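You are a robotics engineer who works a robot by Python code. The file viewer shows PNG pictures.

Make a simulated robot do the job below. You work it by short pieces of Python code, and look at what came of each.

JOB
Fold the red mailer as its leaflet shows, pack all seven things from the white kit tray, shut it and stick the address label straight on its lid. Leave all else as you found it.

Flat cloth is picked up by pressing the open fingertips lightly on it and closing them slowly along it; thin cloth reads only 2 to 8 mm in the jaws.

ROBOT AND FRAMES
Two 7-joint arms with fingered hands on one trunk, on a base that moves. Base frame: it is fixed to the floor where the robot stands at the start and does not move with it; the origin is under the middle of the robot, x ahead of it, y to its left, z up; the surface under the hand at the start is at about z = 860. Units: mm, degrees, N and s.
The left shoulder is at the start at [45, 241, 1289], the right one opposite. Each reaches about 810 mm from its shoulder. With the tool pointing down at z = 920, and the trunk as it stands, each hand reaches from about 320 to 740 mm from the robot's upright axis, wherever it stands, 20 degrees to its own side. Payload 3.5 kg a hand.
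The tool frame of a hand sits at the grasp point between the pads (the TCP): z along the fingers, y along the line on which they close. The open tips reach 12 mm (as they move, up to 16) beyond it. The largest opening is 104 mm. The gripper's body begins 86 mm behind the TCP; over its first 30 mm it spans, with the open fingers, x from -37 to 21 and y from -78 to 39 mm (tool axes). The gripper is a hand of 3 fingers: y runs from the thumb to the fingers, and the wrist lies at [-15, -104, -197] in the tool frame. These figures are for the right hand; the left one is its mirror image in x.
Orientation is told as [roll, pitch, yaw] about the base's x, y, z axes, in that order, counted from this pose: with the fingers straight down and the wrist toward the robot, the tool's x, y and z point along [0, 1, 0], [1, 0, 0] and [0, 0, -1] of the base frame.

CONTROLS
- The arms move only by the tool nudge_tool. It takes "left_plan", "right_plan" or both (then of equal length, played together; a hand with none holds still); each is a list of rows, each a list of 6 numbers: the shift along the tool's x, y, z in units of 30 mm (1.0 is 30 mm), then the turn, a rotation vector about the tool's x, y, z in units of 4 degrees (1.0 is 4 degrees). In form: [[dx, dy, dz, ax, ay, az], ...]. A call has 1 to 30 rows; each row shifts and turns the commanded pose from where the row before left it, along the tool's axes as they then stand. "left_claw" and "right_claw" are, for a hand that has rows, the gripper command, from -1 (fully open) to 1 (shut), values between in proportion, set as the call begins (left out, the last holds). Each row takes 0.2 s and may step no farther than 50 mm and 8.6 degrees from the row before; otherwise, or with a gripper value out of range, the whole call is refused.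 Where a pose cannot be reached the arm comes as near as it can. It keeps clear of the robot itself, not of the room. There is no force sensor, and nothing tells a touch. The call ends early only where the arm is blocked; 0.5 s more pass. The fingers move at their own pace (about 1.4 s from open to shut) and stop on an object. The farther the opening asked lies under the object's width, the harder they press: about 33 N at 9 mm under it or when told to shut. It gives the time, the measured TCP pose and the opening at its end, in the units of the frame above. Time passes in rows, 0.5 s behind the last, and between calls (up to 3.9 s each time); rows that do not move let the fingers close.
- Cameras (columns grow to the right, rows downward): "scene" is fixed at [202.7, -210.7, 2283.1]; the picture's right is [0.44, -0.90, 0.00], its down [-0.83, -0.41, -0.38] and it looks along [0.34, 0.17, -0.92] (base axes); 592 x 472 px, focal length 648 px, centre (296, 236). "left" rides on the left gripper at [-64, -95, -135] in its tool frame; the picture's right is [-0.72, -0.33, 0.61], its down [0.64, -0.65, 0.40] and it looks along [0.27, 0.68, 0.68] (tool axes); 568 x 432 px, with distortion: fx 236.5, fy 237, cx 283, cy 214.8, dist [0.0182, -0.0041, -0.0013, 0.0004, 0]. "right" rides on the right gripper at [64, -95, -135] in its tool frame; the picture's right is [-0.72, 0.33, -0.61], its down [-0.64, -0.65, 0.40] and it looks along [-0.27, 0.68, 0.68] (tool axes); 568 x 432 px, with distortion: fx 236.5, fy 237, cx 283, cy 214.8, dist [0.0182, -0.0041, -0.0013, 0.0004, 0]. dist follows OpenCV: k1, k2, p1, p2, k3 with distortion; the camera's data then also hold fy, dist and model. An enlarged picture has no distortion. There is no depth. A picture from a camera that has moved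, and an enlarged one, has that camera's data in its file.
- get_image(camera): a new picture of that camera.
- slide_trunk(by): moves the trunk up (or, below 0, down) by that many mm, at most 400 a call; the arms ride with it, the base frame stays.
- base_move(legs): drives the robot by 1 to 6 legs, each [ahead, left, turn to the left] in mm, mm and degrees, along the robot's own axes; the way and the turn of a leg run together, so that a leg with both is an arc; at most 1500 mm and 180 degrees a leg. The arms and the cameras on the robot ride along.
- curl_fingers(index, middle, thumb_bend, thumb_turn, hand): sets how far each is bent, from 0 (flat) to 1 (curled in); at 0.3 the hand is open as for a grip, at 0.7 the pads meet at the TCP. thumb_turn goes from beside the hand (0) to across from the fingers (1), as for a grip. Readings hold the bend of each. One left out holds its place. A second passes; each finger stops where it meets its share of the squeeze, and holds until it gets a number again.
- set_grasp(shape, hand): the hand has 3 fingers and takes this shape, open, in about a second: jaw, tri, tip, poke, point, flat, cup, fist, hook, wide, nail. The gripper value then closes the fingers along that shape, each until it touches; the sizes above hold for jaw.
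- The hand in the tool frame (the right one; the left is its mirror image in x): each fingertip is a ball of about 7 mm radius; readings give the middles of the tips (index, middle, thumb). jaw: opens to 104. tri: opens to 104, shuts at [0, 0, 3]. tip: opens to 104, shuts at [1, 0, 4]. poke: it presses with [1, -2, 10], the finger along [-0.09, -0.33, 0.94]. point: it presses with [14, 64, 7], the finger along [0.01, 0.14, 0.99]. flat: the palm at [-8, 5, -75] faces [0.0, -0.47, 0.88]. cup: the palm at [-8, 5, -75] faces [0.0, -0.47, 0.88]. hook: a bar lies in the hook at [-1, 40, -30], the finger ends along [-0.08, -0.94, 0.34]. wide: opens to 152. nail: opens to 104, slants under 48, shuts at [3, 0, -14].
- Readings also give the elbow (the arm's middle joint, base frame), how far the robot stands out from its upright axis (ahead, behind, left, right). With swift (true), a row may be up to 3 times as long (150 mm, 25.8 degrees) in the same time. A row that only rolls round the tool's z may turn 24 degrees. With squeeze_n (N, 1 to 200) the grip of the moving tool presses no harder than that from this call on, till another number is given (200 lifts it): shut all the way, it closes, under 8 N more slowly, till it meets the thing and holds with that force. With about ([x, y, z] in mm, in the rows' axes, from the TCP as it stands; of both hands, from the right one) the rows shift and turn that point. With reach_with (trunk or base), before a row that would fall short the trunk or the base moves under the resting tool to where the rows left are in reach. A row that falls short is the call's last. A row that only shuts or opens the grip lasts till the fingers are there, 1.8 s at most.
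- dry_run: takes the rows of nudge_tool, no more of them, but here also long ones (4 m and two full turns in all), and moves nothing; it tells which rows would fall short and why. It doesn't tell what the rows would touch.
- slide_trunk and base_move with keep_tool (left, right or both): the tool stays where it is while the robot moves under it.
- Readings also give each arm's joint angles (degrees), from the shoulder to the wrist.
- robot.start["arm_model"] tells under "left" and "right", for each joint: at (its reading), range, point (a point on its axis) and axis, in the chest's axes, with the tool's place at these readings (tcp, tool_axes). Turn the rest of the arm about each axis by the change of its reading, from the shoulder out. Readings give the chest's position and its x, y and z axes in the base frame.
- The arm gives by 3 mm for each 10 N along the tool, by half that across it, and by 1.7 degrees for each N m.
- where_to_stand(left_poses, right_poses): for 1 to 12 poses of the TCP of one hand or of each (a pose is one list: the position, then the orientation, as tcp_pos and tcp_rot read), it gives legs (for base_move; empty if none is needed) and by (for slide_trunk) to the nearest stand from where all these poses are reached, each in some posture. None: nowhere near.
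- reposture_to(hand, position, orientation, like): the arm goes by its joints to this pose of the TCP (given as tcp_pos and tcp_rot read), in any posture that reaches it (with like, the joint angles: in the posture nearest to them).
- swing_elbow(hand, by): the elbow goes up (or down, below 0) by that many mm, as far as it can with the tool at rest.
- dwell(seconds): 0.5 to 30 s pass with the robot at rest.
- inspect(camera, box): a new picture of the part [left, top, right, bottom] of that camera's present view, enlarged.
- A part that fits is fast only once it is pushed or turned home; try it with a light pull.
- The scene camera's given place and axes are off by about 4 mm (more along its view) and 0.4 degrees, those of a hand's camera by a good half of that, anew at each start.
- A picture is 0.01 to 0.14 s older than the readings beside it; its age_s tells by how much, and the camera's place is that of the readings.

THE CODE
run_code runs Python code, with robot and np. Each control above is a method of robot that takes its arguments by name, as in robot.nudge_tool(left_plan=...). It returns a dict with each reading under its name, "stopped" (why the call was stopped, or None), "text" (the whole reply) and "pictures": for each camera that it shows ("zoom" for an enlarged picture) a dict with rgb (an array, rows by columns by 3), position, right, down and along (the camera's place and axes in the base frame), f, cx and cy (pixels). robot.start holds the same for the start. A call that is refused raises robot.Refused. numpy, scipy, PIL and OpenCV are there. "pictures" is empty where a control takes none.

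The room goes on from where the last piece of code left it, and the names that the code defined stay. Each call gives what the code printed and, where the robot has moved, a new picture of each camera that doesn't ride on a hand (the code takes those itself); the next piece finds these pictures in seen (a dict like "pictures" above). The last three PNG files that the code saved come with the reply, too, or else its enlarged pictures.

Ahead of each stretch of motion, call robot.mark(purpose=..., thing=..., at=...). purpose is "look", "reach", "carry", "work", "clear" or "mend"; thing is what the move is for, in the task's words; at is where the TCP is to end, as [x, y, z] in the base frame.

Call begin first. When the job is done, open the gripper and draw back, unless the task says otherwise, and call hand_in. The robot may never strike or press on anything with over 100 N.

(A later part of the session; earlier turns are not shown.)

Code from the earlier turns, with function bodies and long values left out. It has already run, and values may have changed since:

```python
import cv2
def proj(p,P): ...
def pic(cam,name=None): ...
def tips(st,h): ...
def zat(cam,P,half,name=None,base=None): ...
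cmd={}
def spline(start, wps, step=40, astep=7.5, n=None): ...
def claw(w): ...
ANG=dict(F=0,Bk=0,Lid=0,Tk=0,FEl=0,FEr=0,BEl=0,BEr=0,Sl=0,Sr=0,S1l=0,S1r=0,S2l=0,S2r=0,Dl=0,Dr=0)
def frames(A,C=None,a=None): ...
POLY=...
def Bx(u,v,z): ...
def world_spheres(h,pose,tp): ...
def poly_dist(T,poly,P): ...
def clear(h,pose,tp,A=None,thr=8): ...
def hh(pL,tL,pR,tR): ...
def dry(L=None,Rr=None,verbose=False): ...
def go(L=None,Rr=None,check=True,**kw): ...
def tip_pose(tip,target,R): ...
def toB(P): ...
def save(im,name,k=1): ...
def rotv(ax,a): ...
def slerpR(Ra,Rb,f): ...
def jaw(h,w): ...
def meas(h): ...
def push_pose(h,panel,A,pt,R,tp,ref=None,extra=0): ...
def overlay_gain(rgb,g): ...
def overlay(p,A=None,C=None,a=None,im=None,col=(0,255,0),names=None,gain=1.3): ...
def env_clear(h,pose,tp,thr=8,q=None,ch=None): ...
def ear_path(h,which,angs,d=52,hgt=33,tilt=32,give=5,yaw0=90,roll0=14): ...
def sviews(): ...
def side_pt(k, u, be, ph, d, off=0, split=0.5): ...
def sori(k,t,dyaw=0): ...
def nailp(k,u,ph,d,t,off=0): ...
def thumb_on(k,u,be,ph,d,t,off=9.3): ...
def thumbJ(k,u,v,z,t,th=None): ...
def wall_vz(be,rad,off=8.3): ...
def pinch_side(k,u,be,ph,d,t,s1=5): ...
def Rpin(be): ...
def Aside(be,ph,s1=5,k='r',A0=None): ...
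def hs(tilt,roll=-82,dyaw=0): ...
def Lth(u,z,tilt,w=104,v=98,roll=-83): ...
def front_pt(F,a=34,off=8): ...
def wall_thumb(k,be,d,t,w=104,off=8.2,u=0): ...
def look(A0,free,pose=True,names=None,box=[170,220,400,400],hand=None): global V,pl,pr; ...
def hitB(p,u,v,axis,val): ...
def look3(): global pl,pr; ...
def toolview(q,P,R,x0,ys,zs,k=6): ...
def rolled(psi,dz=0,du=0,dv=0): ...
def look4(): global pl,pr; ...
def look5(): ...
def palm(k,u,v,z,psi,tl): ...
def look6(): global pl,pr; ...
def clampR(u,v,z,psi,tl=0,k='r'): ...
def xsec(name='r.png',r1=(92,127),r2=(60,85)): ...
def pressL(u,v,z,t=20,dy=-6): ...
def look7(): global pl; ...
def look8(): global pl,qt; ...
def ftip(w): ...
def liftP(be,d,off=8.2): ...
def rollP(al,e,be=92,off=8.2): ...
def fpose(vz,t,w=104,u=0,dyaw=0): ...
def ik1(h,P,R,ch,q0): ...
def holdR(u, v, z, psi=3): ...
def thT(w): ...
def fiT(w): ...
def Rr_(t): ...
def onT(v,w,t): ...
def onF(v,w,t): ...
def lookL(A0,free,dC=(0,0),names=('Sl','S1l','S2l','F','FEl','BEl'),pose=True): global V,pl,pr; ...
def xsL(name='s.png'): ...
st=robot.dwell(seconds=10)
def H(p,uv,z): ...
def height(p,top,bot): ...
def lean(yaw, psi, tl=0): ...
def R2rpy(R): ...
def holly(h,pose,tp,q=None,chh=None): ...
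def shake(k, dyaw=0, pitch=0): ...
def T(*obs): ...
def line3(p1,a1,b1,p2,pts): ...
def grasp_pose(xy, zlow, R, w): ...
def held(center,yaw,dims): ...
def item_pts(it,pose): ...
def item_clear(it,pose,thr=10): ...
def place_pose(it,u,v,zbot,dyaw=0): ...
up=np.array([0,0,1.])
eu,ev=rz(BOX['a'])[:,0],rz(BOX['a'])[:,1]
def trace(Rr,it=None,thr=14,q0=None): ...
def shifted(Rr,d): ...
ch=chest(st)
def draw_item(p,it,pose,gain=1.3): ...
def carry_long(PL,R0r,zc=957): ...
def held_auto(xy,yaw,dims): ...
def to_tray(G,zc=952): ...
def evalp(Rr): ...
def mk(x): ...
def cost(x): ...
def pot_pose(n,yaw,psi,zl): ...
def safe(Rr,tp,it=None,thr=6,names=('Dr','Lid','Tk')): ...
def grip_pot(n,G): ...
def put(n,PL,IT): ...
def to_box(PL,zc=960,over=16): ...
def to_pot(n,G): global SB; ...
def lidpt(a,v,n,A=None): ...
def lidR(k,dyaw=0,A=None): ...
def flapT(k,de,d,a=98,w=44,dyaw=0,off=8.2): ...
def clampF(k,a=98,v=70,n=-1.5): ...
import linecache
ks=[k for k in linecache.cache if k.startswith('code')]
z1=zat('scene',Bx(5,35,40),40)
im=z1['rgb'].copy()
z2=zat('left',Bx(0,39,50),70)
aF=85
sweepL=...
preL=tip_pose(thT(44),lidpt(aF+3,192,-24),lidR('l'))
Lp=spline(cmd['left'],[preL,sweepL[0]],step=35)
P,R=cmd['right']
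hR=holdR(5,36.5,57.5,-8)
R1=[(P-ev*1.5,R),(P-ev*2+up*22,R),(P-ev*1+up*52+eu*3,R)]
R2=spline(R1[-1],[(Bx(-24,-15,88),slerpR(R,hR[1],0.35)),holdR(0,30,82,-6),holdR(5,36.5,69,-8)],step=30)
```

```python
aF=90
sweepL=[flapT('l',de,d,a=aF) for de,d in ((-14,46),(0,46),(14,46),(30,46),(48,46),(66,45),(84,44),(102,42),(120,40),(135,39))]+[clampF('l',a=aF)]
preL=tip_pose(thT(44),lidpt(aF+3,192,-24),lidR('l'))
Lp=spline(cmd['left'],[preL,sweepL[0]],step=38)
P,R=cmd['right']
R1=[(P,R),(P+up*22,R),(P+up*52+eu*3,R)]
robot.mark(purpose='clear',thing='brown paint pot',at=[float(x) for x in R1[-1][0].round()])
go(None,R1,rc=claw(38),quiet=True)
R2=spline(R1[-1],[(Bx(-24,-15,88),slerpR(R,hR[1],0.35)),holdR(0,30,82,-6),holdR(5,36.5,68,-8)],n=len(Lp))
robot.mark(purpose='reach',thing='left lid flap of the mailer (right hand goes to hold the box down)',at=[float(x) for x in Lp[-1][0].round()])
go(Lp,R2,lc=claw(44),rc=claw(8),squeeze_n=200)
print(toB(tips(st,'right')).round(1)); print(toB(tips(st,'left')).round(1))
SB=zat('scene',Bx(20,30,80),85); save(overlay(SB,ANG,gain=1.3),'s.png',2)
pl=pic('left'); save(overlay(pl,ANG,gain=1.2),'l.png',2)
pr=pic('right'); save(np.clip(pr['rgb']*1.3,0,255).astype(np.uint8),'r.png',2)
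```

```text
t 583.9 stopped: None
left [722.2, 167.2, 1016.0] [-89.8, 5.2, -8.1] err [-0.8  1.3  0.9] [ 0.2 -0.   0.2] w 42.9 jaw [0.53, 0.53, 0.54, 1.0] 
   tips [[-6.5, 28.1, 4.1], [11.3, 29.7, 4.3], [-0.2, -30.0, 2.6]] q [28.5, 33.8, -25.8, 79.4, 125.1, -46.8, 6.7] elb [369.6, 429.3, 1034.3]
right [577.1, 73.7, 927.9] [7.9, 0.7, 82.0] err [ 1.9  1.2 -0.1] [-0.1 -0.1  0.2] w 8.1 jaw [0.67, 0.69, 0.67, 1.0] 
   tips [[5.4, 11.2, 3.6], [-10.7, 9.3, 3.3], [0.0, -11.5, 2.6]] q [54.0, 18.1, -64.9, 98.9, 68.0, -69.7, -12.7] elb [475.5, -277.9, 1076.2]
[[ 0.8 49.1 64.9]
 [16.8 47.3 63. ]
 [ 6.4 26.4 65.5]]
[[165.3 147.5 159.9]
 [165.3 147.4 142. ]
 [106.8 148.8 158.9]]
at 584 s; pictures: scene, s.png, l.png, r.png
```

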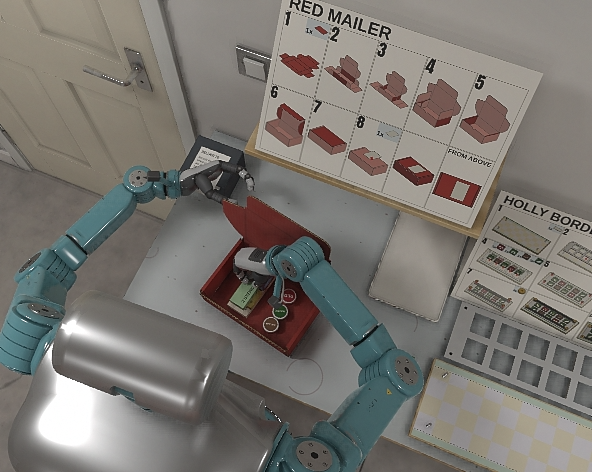

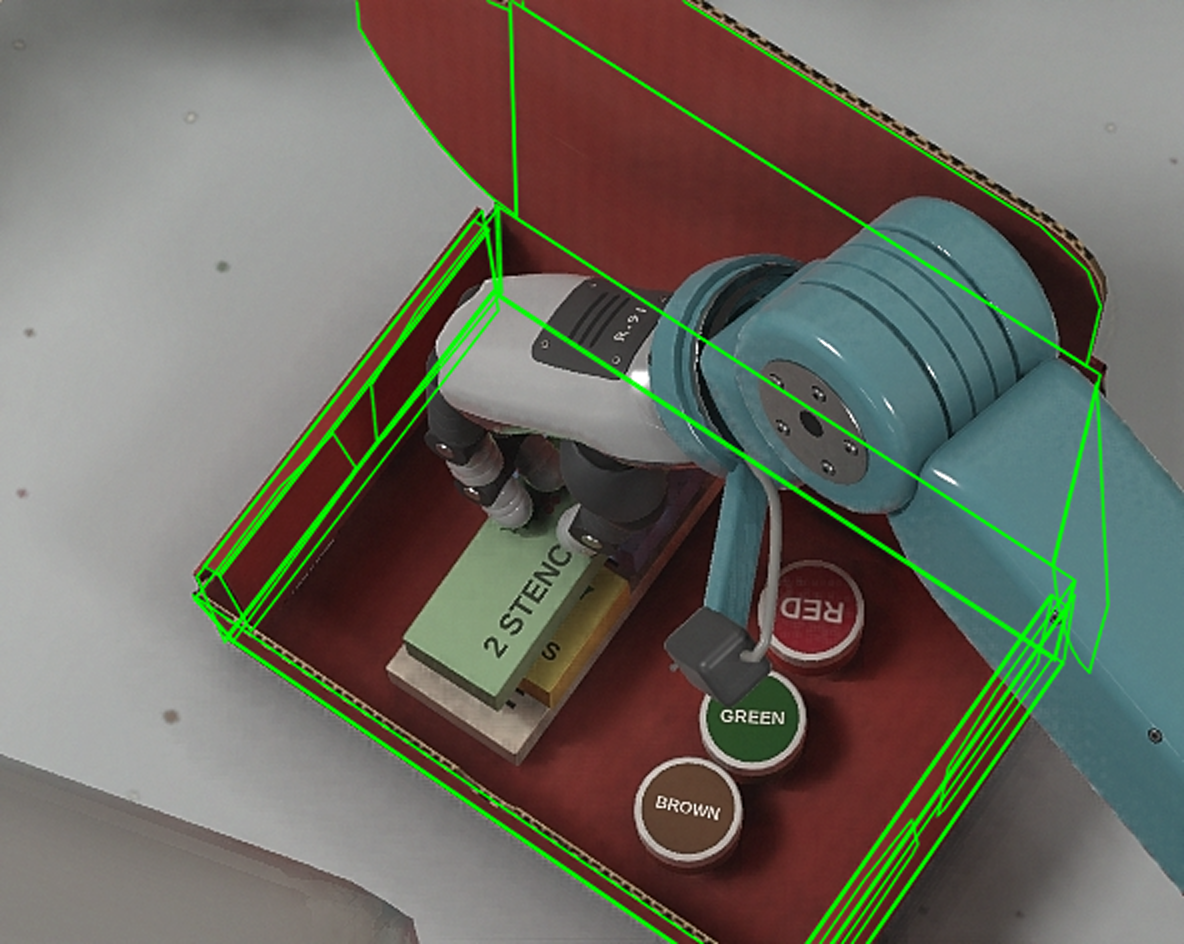

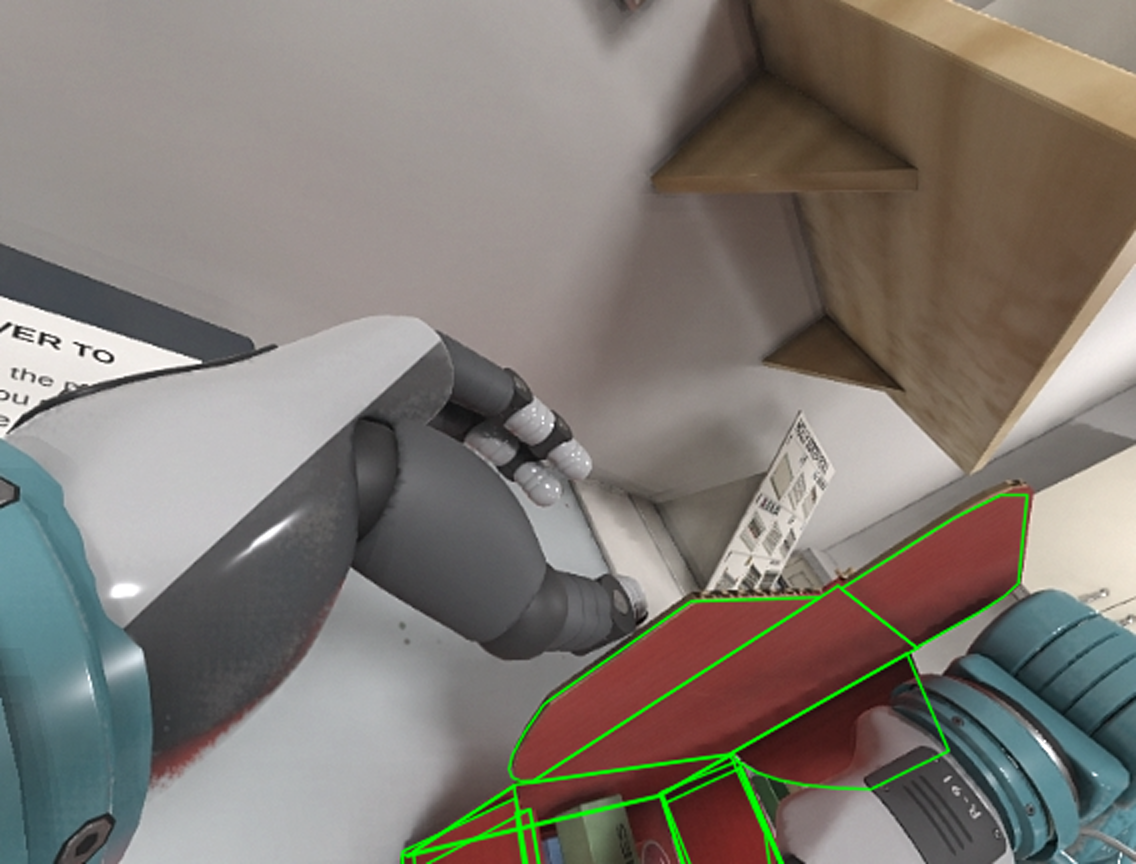

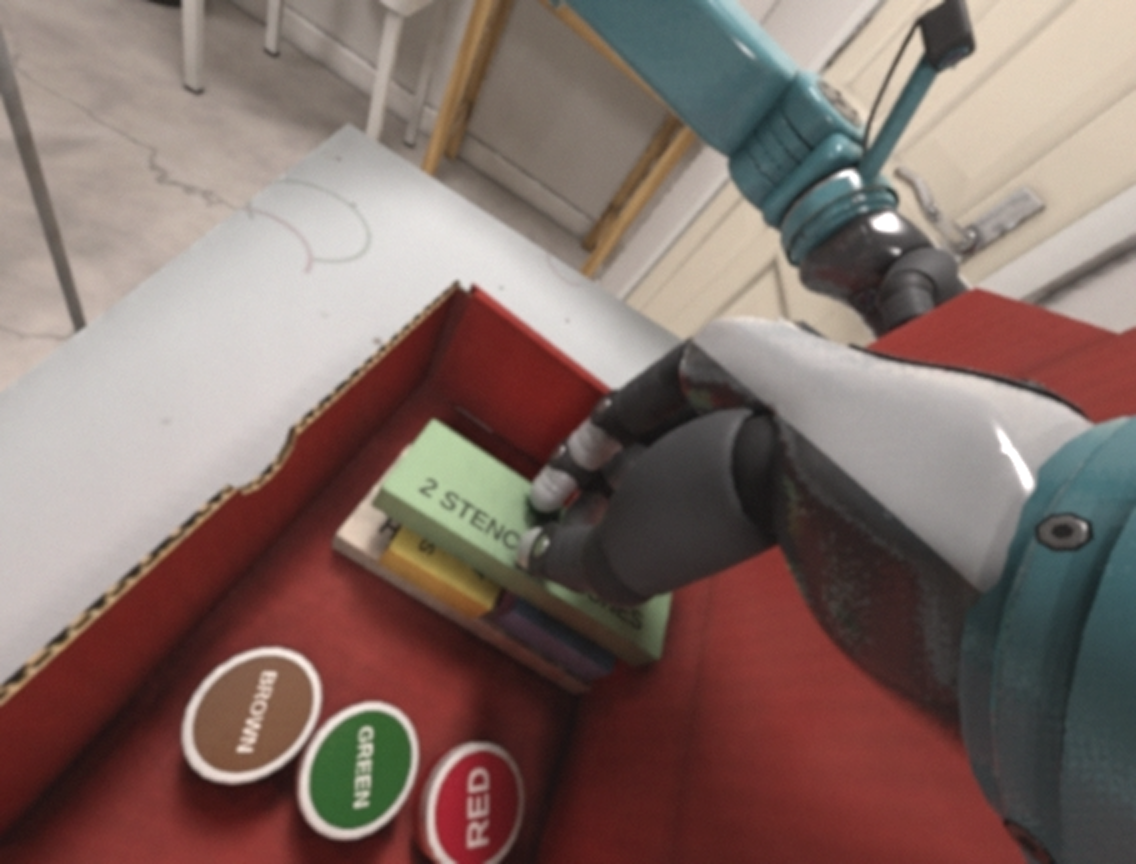

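```python
hR=holdR(4,35.5,58,-8)
robot.mark(purpose='work',thing='fold the left lid flap of the mailer',at=[float(x) for x in sweepL[5][0].round()])
go([sweepL[0],sweepL[0]]+sweepL[1:6],[holdR(4.5,36,63,-8)]+[hR]*6)
print(toB(tips(st,'right')).round(1)); print(toB(tips(st,'left')).round(1))
SB=zat('scene',Bx(30,30,100),100); save(overlay(SB,dict(ANG,Dl=66),gain=1.3),'s.png',2)
pl=pic('left'); save(overlay(pl,dict(ANG,Dl=66),gain=1.2),'l.png',2)
```

```text
t 585.8 stopped: None
left [663.5, 159.5, 1020.1] [-89.8, 5.2, -8.0] err [-1.   2.  -0.1] [ 0.2 -0.   0.3] w 43.3 jaw [0.53, 0.53, 0.54, 1.0] 
   tips [[-6.5, 28.1, 4.1], [11.3, 29.7, 4.3], [1.2, -28.6, 3.1]] q [17.5, 40.3, -24.5, 95.9, 125.6, -39.1, 9.1] elb [321.7, 459.3, 1032.5]
right [577.2, 74.3, 927.3] [7.3, 0.3, 81.9] err [3.1 2.7 9.3] [ 0.2 -0.7  0.2] w 8.2 jaw [0.67, 0.7, 0.67, 1.0] 
   tips [[5.4, 11.2, 3.6], [-10.7, 9.3, 3.3], [0.0, -11.5, 2.6]] q [53.7, 18.3, -64.9, 99.4, 67.4, -69.1, -12.7] elb [474.4, -279.6, 1073.2]
[[ 0.8 49.7 64.4]
 [16.8 47.9 62.6]
 [ 6.4 27.1 64.8]]
[[108.3 131.4 164. ]
 [108.3 131.3 146.1]
 [ 51.2 132.1 161.5]]
at 586 s; pictures: scene, s.png, l.png
```

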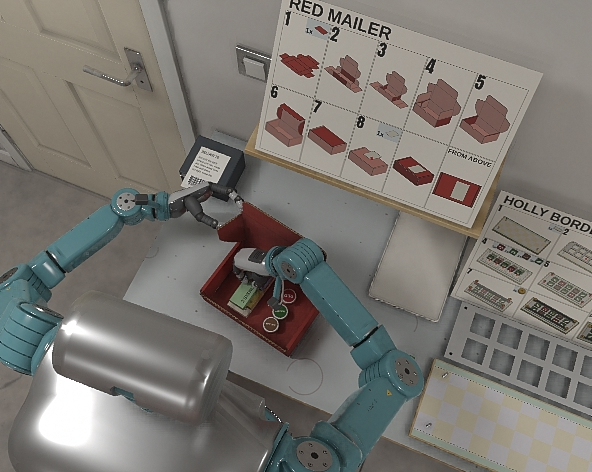

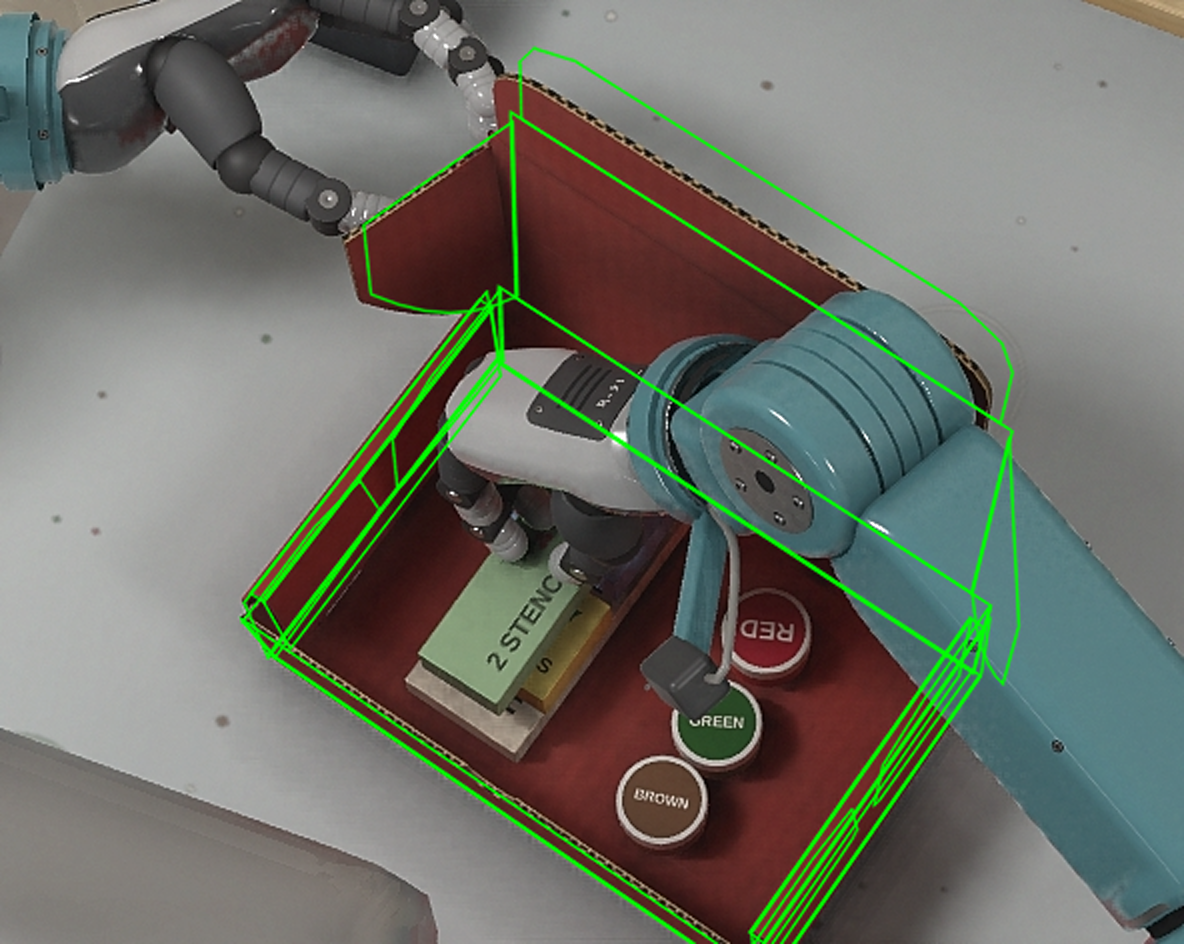

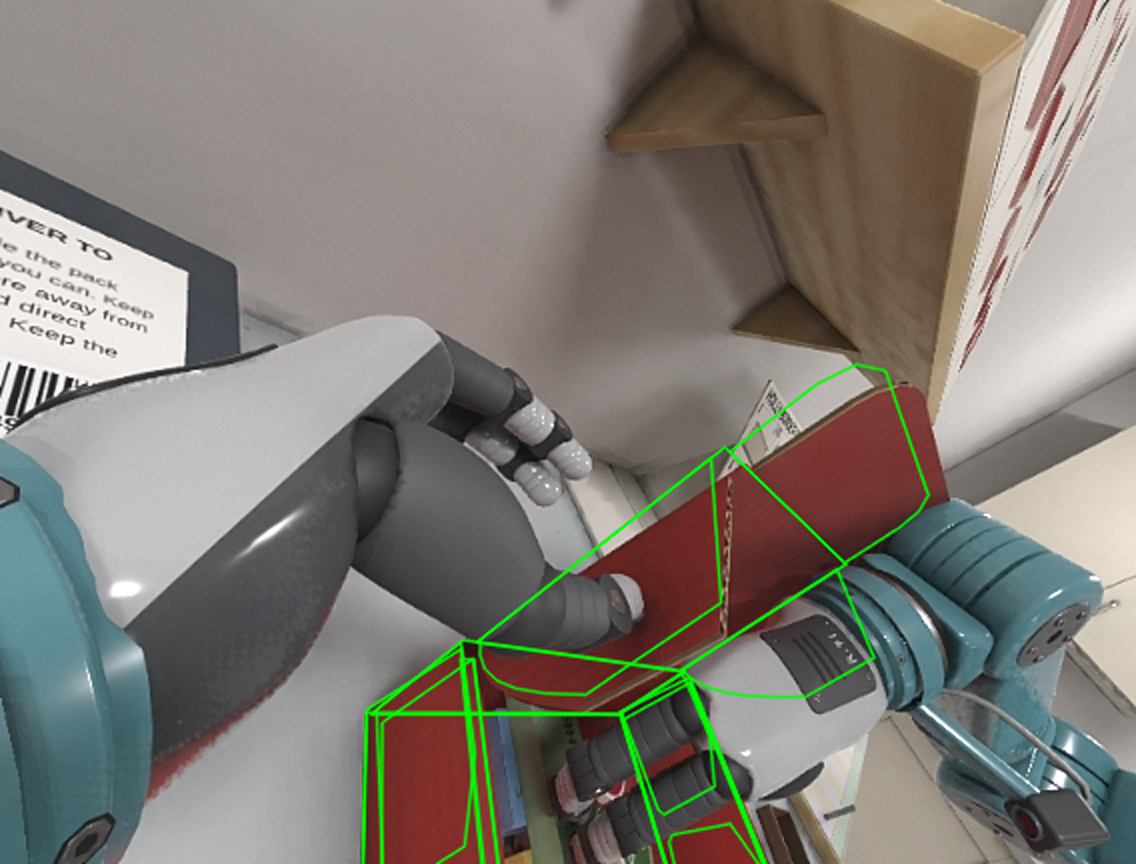

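```python
Lq=sweepL[6:]
Rq=[holdR(4,35.5,59,p) for p in (-5,0,5,9,9)]
for p,r_,de in zip(Lq,Rq,(84,102,120,135,143)):
    print(clear('right',(r_[0]+up*8,r_[1]),jaw('right',8),dict(ANG,Dl=de),thr=8),hh(p,jaw('left',44),(r_[0]+up*8,r_[1]),jaw('right',8)))
robot.mark(purpose='work',thing='fold the left lid flap of the mailer',at=[float(x) for x in Lq[-1][0].round()])
go(Lq,Rq); tL0=st['t']
print(toB(tips(st,'right')).round(1)); print(toB(tips(st,'left')).round(1))
SB=zat('scene',Bx(30,30,100),100); save(overlay(SB,dict(ANG,Dl=143),gain=1.3),'s.png',2)
pl=pic('left'); save(overlay(pl,dict(ANG,Dl=143),gain=1.2),'l.png',2)
```

```text
(40, 'tipT', 'palm')
 (31, 'tipT', 'palm')
 (29, 'tipT', 'palm')
 (32, 'tipT', 'palm')
 (29, 'thumb', 'palm')
t 587.5 stopped: None
left [663.1, 98.1, 1019.7] [-89.9, 5.2, -8.5] err [-1.8  1.3  0.3] [ 0.1 -0.  -0.2] w 44.3 jaw [0.53, 0.53, 0.54, 1.0] 
   tips [[-6.5, 28.1, 4.1], [11.3, 29.7, 4.3], [0.2, -30.6, 2.7]] q [21.1, 35.8, -32.1, 98.3, 117.9, -31.5, 14.7] elb [340.8, 435.7, 1022.4]
right [574.4, 75.3, 927.6] [-9.1, -0.1, 81.9] err [0.3 3.7 8.6] [ 0.7 -0.2  0.3] w 6.7 jaw [0.69, 0.62, 0.67, 1.0] 
   tips [[5.5, 9.2, 3.6], [-10.7, 15.0, 5.5], [0.1, -11.4, 3.1]] q [52.0, 20.5, -69.5, 111.6, 47.1, -67.8, -5.9] elb [468.1, -287.0, 1065.1]
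[[-1.1 48.3 63.2]
 [15.1 54.2 63.9]
 [ 4.2 27.8 64.5]]
[[116.8  70.4 163.6]
 [116.8  70.2 145.7]
 [ 57.7  72.  162.3]]
at 587 s; pictures: scene, s.png, l.png
```

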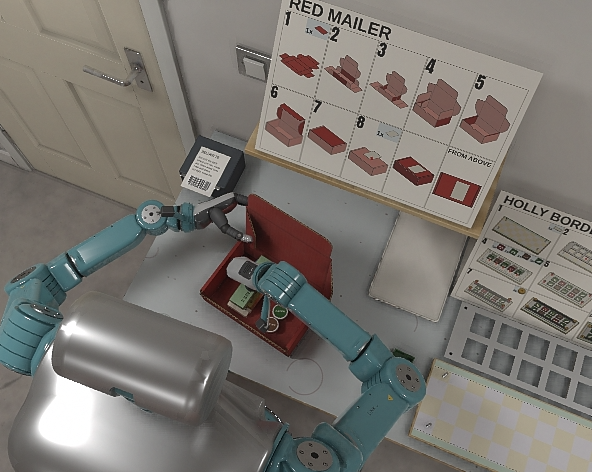

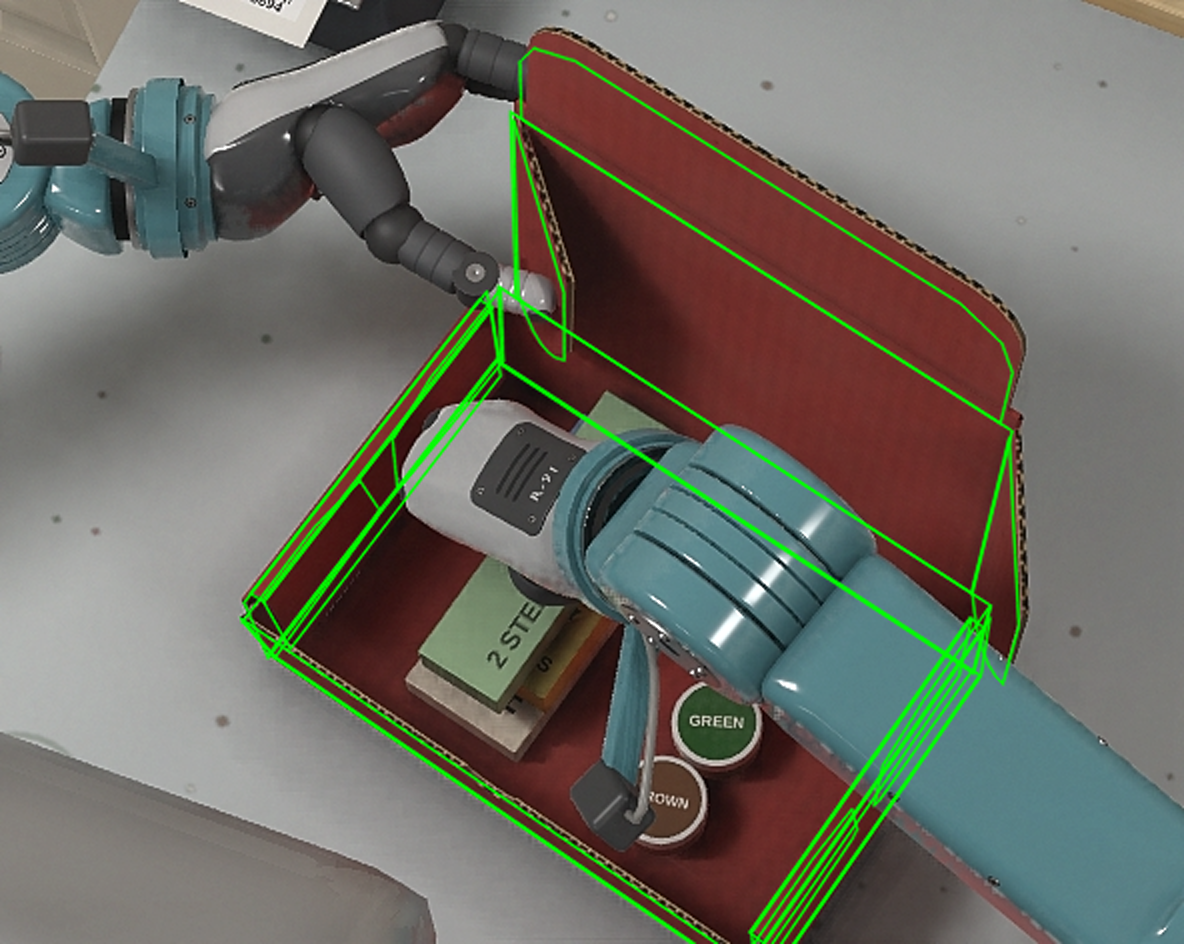

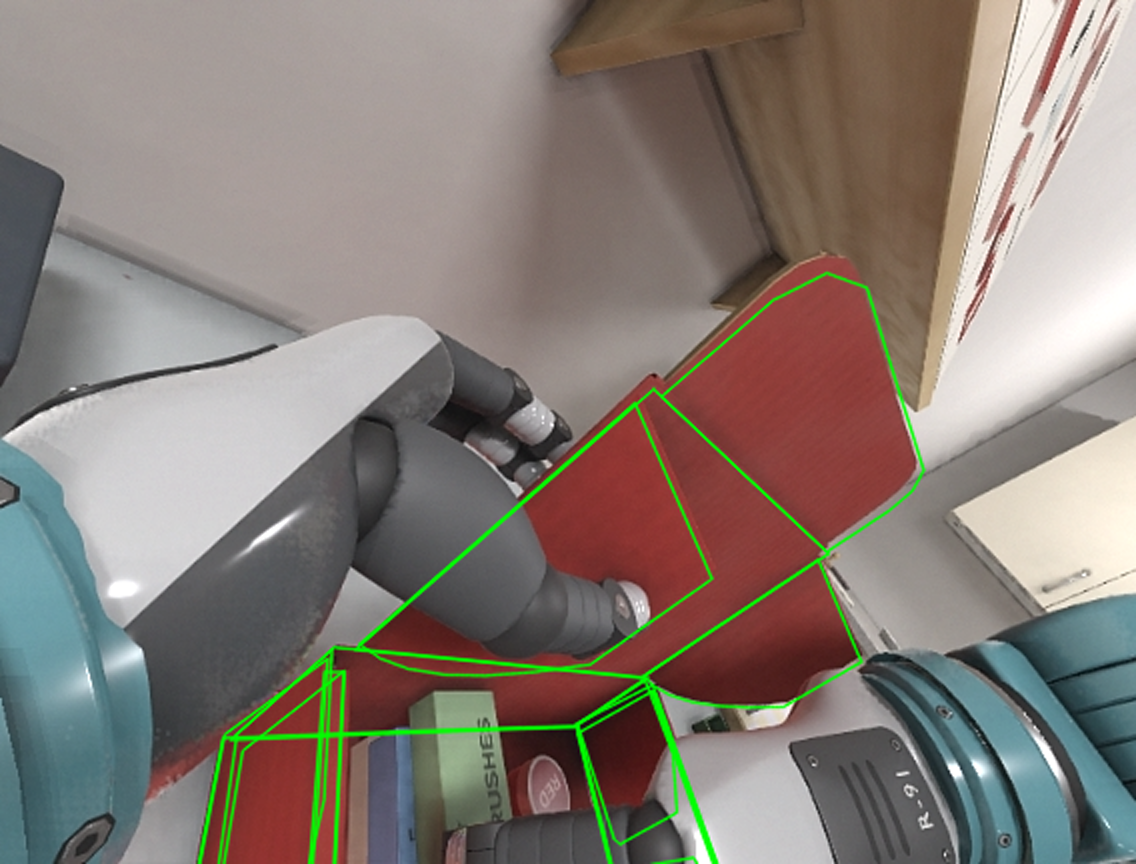

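```python
ANG.update(Dl=172,Lid=-0.8)
sweepR=[flapT('r',de,d,a=aF) for de,d in ((38,47),(52,46),(68,45),(85,44),(102,42),(120,40),(135,39))]+[clampF('r',a=aF)]
P,R=cmd['right']; G=sweepR[0]
wp=[(P+up*22,R),(Bx(-12,5,118),slerpR(R,G[1],0.15)),(Bx(-8,-110,150),slerpR(R,G[1],0.6)),(Bx(45,-176,160),slerpR(R,G[1],0.93)),(G[0]-ev*22-eu*2,G[1]),G]
Rp=spline(cmd['right'],wp,step=42,astep=8)
q=np.array(st['right_joint angles'])
for p,de in zip(Rp+sweepR[1:],[52]*len(Rp)+[52,68,85,102,120,135,143]):
    q,e=ik1('right',p[0],p[1],ch,q); tp=jaw('right',44)
    print(toB(p[0]).round(),q.round(),round(e,1),clear('right',p,tp,dict(ANG,Dr=de),thr=10),'|',env_clear('right',p,tp,thr=25,q=q,ch=ch),holly('right',p,tp,q,ch)[0],hh(meas('left'),jaw('left',8),p,tp)[0])
print(dry(None,Rp+sweepR[1:],verbose=True))
```

```text
[ 3. 34. 91.] [ 53.  22. -67. 115.  50. -70.  -2.] 0.0  |  301 39
[ -5.  21. 107.] [ 51.  25. -63. 119.  53. -69.   2.] 0.0  |  308 42
[-12.   6. 117.] [ 47.  30. -59. 123.  55. -66.   5.] 0.0  |  316 50
[-13.  -8. 124.] [ 43.  34. -55. 125.  59. -62.   8.] 0.0  |  320 55
[-13. -22. 130.] [ 39.  39. -51. 127.  62. -57.  10.] 0.0  |  321 64
[-13. -38. 135.] [ 35.  43. -47. 128.  66. -52.  11.] 0.0  |  316 77
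[-13. -54. 139.] [ 30.  48. -44. 128.  71. -46.  11.] 0.0  |  306 94
[-12. -70. 143.] [ 25.  52. -40. 129.  77. -40.  11.] 0.0 Dr-palm:5.6 |  298 112
[-11. -86. 146.] [ 19.  56. -36. 129.  84. -34.   9.] 0.0 Dr-palm:-7.3 |  289 129
[  -9. -101.  148.] [ 13.  58. -32. 128.  93. -29.   6.] 0.0 Dr-palm:-6.3 Dr-finger:-6.8 |  280 145
[  -7. -115.  151.] [  5.  59. -26. 127. 102. -26.   1.] 0.0 Dr-palm:8.7 Dr-finger:-9.9 |  273 161
[  -2. -130.  153.] [ -3.  58. -19. 126. 110. -26.  -3.] 0.0 Dr-finger:-11.7 |  266 179
[   5. -146.  156.] [ -9.  56. -12. 125. 117. -26.  -5.] 0.0 Dr-finger:-7.4 Dr-tipI:9.8 Dr-tipM:1.4 |  259 194
[  15. -159.  158.] [-13.  53.  -8. 123. 122. -27.  -5.] 0.0 Dr-tipI:-2.4 Dr-tipM:2.0 |  245 208
[  28. -170.  159.] [-15.  51.  -6. 121. 125. -26.  -3.] 0.0  |  231 219
[  42. -176.  160.] [-15.  49.  -6. 120. 127. -24.  -0.] 0.0  |  218 226
[  80. -174.  159.] [ -7.  48. -11. 115. 128. -21.   5.] 0.0  |  188 225
[  97. -150.  159.] [ -0.  48. -19. 113. 126. -15.  10.] 0.0  |  185 204
[  89. -142.  160.] [ -1.  48. -21. 115. 125. -13.  10.] 0.0 Dr-thumb:5.4 Dr-tipT:1.0 |  195 196
[  81. -132.  160.] [ -0.  49. -23. 117. 124.  -9.  11.] 0.0 Dr-thumb:8.9 Dr-tipT:0.8 |  207 185
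[  77. -120.  161.] [  2.  50. -28. 118. 123.  -6.  12.] 0.0 Dr-tipT:0.5 |  217 172
[  77. -107.  161.] [  6.  50. -33. 118. 123.  -2.  13.] 0.0 Lid-tipI:8.4 Lid-tipM:8.4 Dr-tipI:8.5 Dr-tipM:8.5 Dr-tipT:0.2 |  224 160
[ 81. -95. 160.] [ 10.  50. -38. 118. 123.   1.  13.] 0.0 Dr-tipT:-0.1 |  228 148
[ 87. -86. 160.] [ 14.  50. -42. 117. 124.   2.  13.] 0.0 Dr-tipT:-0.3 |  229 139
[ 91. -73. 159.] [ 18.  49. -47. 115. 125.   5.  12.] 0.0 Dr-thumb:6.3 Dr-tipT:-6.4 |  231 128
DRY: every row is in reach
right fingertips at the last pose, as now bent (base frame): [[656.0, -47.0, 1023.0], [660.0, -45.0, 1006.0], [635.0, -44.0, 1019.0]]
True
at 587 s; pictures: scene
```

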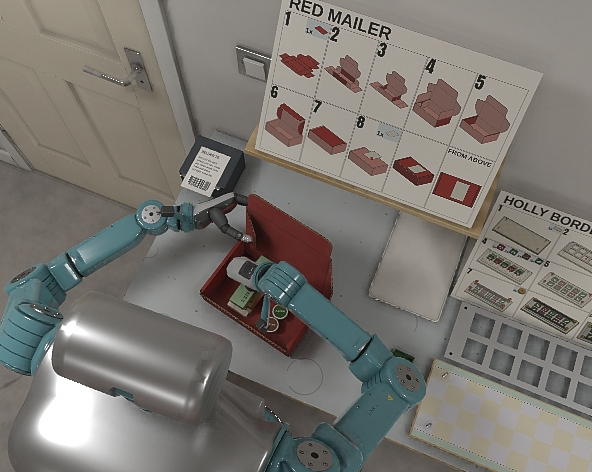

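```python
wp=[(P+up*22,R),(Bx(-20,2,116),slerpR(R,G[1],0.15)),(Bx(-32,-105,138),slerpR(R,G[1],0.55)),(Bx(-8,-172,152),slerpR(R,G[1],0.85)),(Bx(50,-178,160),G[1]),(G[0]-ev*20-eu*2,G[1]),G]
Rp=spline(cmd['right'],wp,step=42,astep=8)
q=np.array(st['right_joint angles']); bad=[]
for p in Rp:
    q,e=ik1('right',p[0],p[1],ch,q); tp=jaw('right',44); c=clear('right',p,tp,thr=9)
    if c: bad.append((toB(p[0]).round(),c))
print(bad,len(Rp)); ok=dry(None,Rp+sweepR[1:])
assert ok and not bad
robot.mark(purpose='work',thing='crease the left lid flap of the mailer',at=[float(x) for x in cmd['left'][0].round()])
Lc=(cmd['left'][0]+eu*2.5,cmd['left'][1])
go([Lc],None,lc=1,squeeze_n=30); tL1=st['t']
print(toB(tips(st,'left')).round(1))
SB=zat('scene',Bx(30,30,100),100); save(overlay(SB,ANG,gain=1.3),'s.png',2)
```

```text
[(array([ -28., -123.,  141.]), 'Dr-finger:0.7'), (array([ -24., -139.,  144.]), 'Dr-finger:-1.5'), (array([ -19., -153.,  147.]), 'Dr-finger:5.7')] 19
Traceback (most recent call last):
  File "code223", line 9, in <module>
    assert ok and not bad
           ^^^^^^^^^^^^^^
AssertionError
at 587 s; pictures: scene
```

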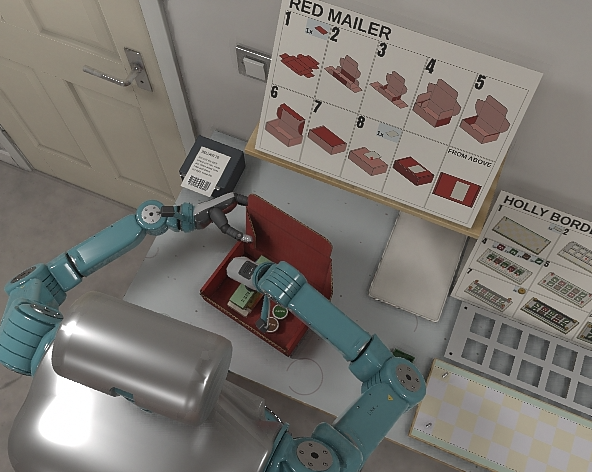

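```python
wp=[(P+up*22,R),(Bx(-24,0,114),slerpR(R,G[1],0.15)),(Bx(-42,-115,130),slerpR(R,G[1],0.52)),(Bx(-18,-176,146),slerpR(R,G[1],0.82)),(Bx(50,-180,160),G[1]),(G[0]-ev*20-eu*2,G[1]),G]
Rp=spline(cmd['right'],wp,step=42,astep=8)
bad=[(toB(p[0]).round(),c) for p in Rp for c in [clear('right',p,jaw('right',44),thr=9)] if c]
print(bad,len(Rp)); ok=dry(None,Rp+sweepR[1:])
assert ok and not bad
robot.mark(purpose='work',thing='crease the left lid flap of the mailer',at=[float(x) for x in cmd['left'][0].round()])
Lc=(cmd['left'][0]+eu*2.5,cmd['left'][1])
go([Lc],None,lc=1,squeeze_n=30); tL1=st['t']
print(toB(tips(st,'left')).round(1))
SB=zat('scene',Bx(30,30,100),100); save(overlay(SB,ANG,gain=1.3),'s.png',2)
```

```text
[(array([ -36., -140.,  135.]), 'Dr-finger:7.1')] 19
Traceback (most recent call last):
  File "code224", line 6, in <module>
    assert ok and not bad
           ^^^^^^^^^^^^^^
AssertionError
at 587 s; pictures: scene
```

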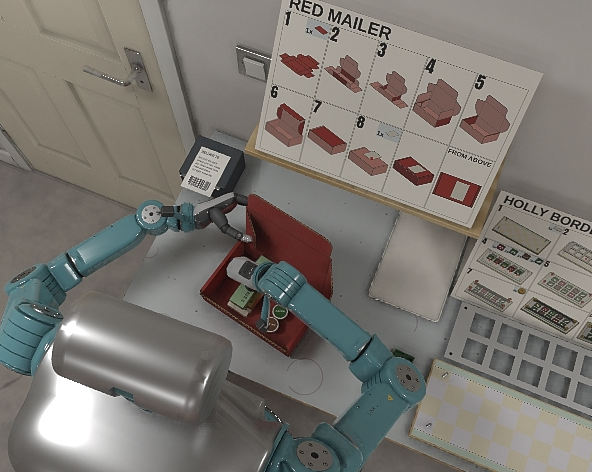

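```python
robot.mark(purpose='work',thing='crease the left lid flap of the mailer',at=[float(x) for x in cmd['left'][0].round()])
Lc=(cmd['left'][0]+eu*2.5,cmd['left'][1])
go([Lc],None,lc=1,squeeze_n=30); tL1=st['t']
print(toB(tips(st,'left')).round(1))
SB=zat('scene',Bx(30,30,100),100); save(overlay(SB,ANG,gain=1.3),'s.png',2)
```

```text
t 589.0 stopped: None
left [666.6, 96.7, 1018.3] [-89.9, 5.2, -8.4] err [-0.8  0.3 -1.1] [ 0.1 -0.  -0.1] w 22.7 jaw [0.68, 0.69, 0.55, 1.0] 
   tips [[-6.1, 8.8, 4.4], [11.0, 7.3, 4.2], [0.4, -33.0, 3.6]] q [21.7, 35.2, -32.1, 97.3, 117.9, -31.9, 14.5] elb [342.1, 432.1, 1021.5]
[[101.2  69.3 163.6]
 [ 98.2  69.5 146.7]
 [ 59.   70.1 160.9]]
at 589 s; pictures: scene, s.png
```

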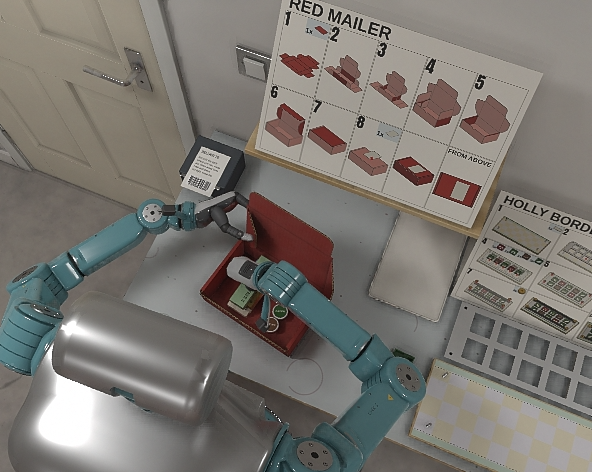

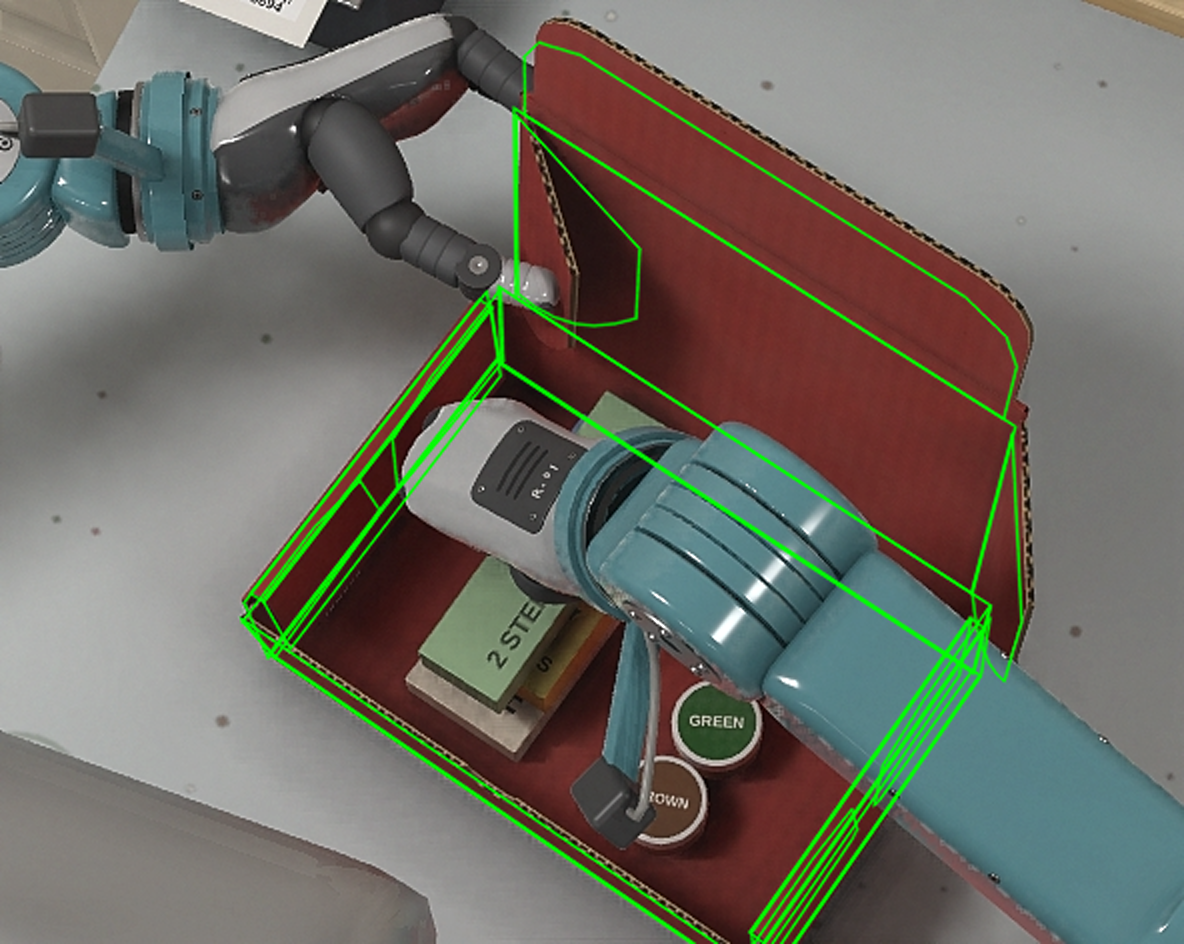

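```python
Lc=(cmd['left'][0]-eu*2,cmd['left'][1])
go([Lc]*4,None)
print(toB(tips(st,'left')).round(1))
SB=zat('scene',Bx(30,30,100),100); save(overlay(SB,ANG,gain=1.3),'s.png',2)
```

```text
t 590.4 stopped: None
left [665.8, 97.7, 1017.9] [-90.0, 5.0, -8.2] err [ 0.4  1.  -1.5] [-0.  -0.2  0.1] w 0.0 jaw [0.72, 0.72, 0.62, 1.0] 
   tips [[-5.7, -2.3, 2.5], [11.3, -0.6, 3.4], [0.4, -18.5, 2.3]] q [21.2, 35.4, -31.9, 97.7, 117.9, -31.7, 14.4] elb [338.0, 433.1, 1021.1]
[[ 89.2  72.1 163.8]
 [ 89.4  71.2 146.7]
 [ 72.5  72.2 159.1]]
at 590 s; pictures: scene, s.png
```

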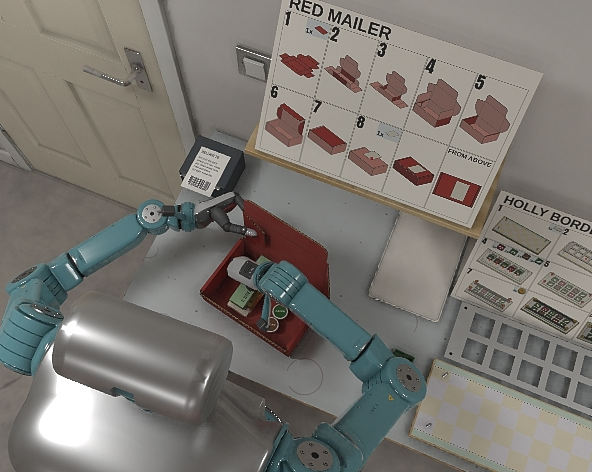

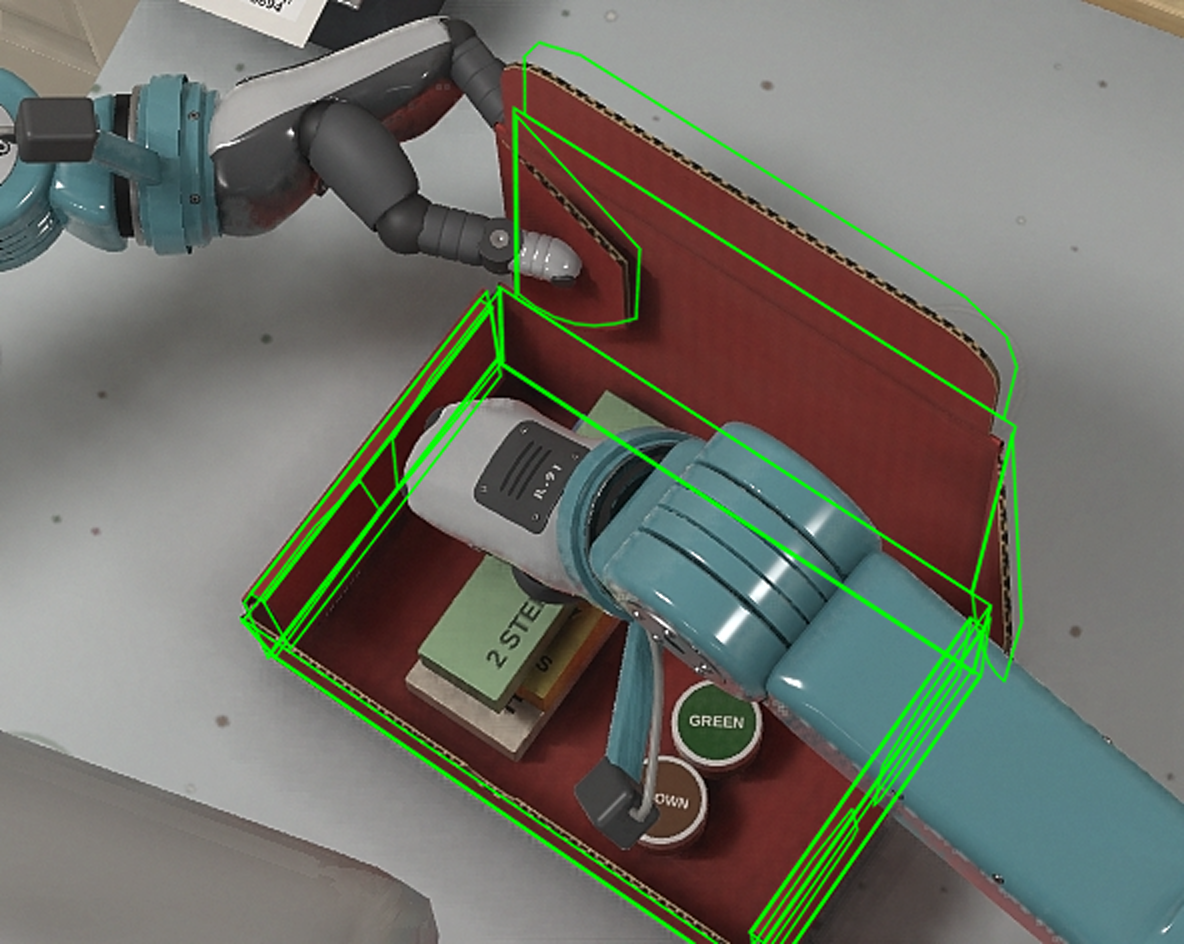

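```python
Lc=(cmd['left'][0]+eu*6.5,cmd['left'][1]); tL1=589.8
robot.mark(purpose='reach',thing='right lid flap of the mailer',at=[float(x) for x in G[0].round()])
go([Lc]*(len(Rp)+1),[cmd['right']]+Rp,rc=claw(44))
print(toB(tips(st,'left')).round(1)); print(toB(tips(st,'right')).round(1))
SB=zat('scene',Bx(30,0,100),110); save(overlay(SB,ANG,gain=1.3),'s.png',2)
pr=pic('right'); save(overlay(pr,ANG,gain=1.2),'r.png',2)
```

```text
t 595.5 stopped: None
left [672.1, 96.1, 1017.7] [-90.0, 5.1, -8.2] err [ 0.2  0.4 -1.7] [-0.  -0.1  0.1] w 0.0 jaw [0.71, 0.72, 0.62, 1.0] 
   tips [[-5.7, -1.1, 2.7], [11.2, -0.8, 3.1], [-1.0, -18.0, 2.6]] q [22.8, 35.4, -33.3, 96.6, 119.2, -31.3, 13.7] elb [345.9, 431.5, 1025.5]
right [640.5, -124.7, 1018.6] [89.6, 5.8, -8.3] err [ 0.7  0.5 -0. ] [-0.4 -0.1  0.1] w 44.4 jaw [0.53, 0.53, 0.53, 1.0] 
   tips [[5.8, 29.3, 4.7], [-10.9, 29.5, 3.9], [0.8, -29.3, 2.8]] q [1.9, 50.3, -22.9, 112.8, 135.2, -12.7, 1.9] elb [262.0, -434.9, 1059.7]
[[ 96.8  71.2 163.5]
 [ 95.6  70.8 146.6]
 [ 79.6  71.3 160.3]]
[[ 127.9 -144.4  161.4]
 [ 126.4 -145.3  144.7]
 [  69.1 -146.4  162.3]]
at 596 s; pictures: scene, s.png, r.png
```

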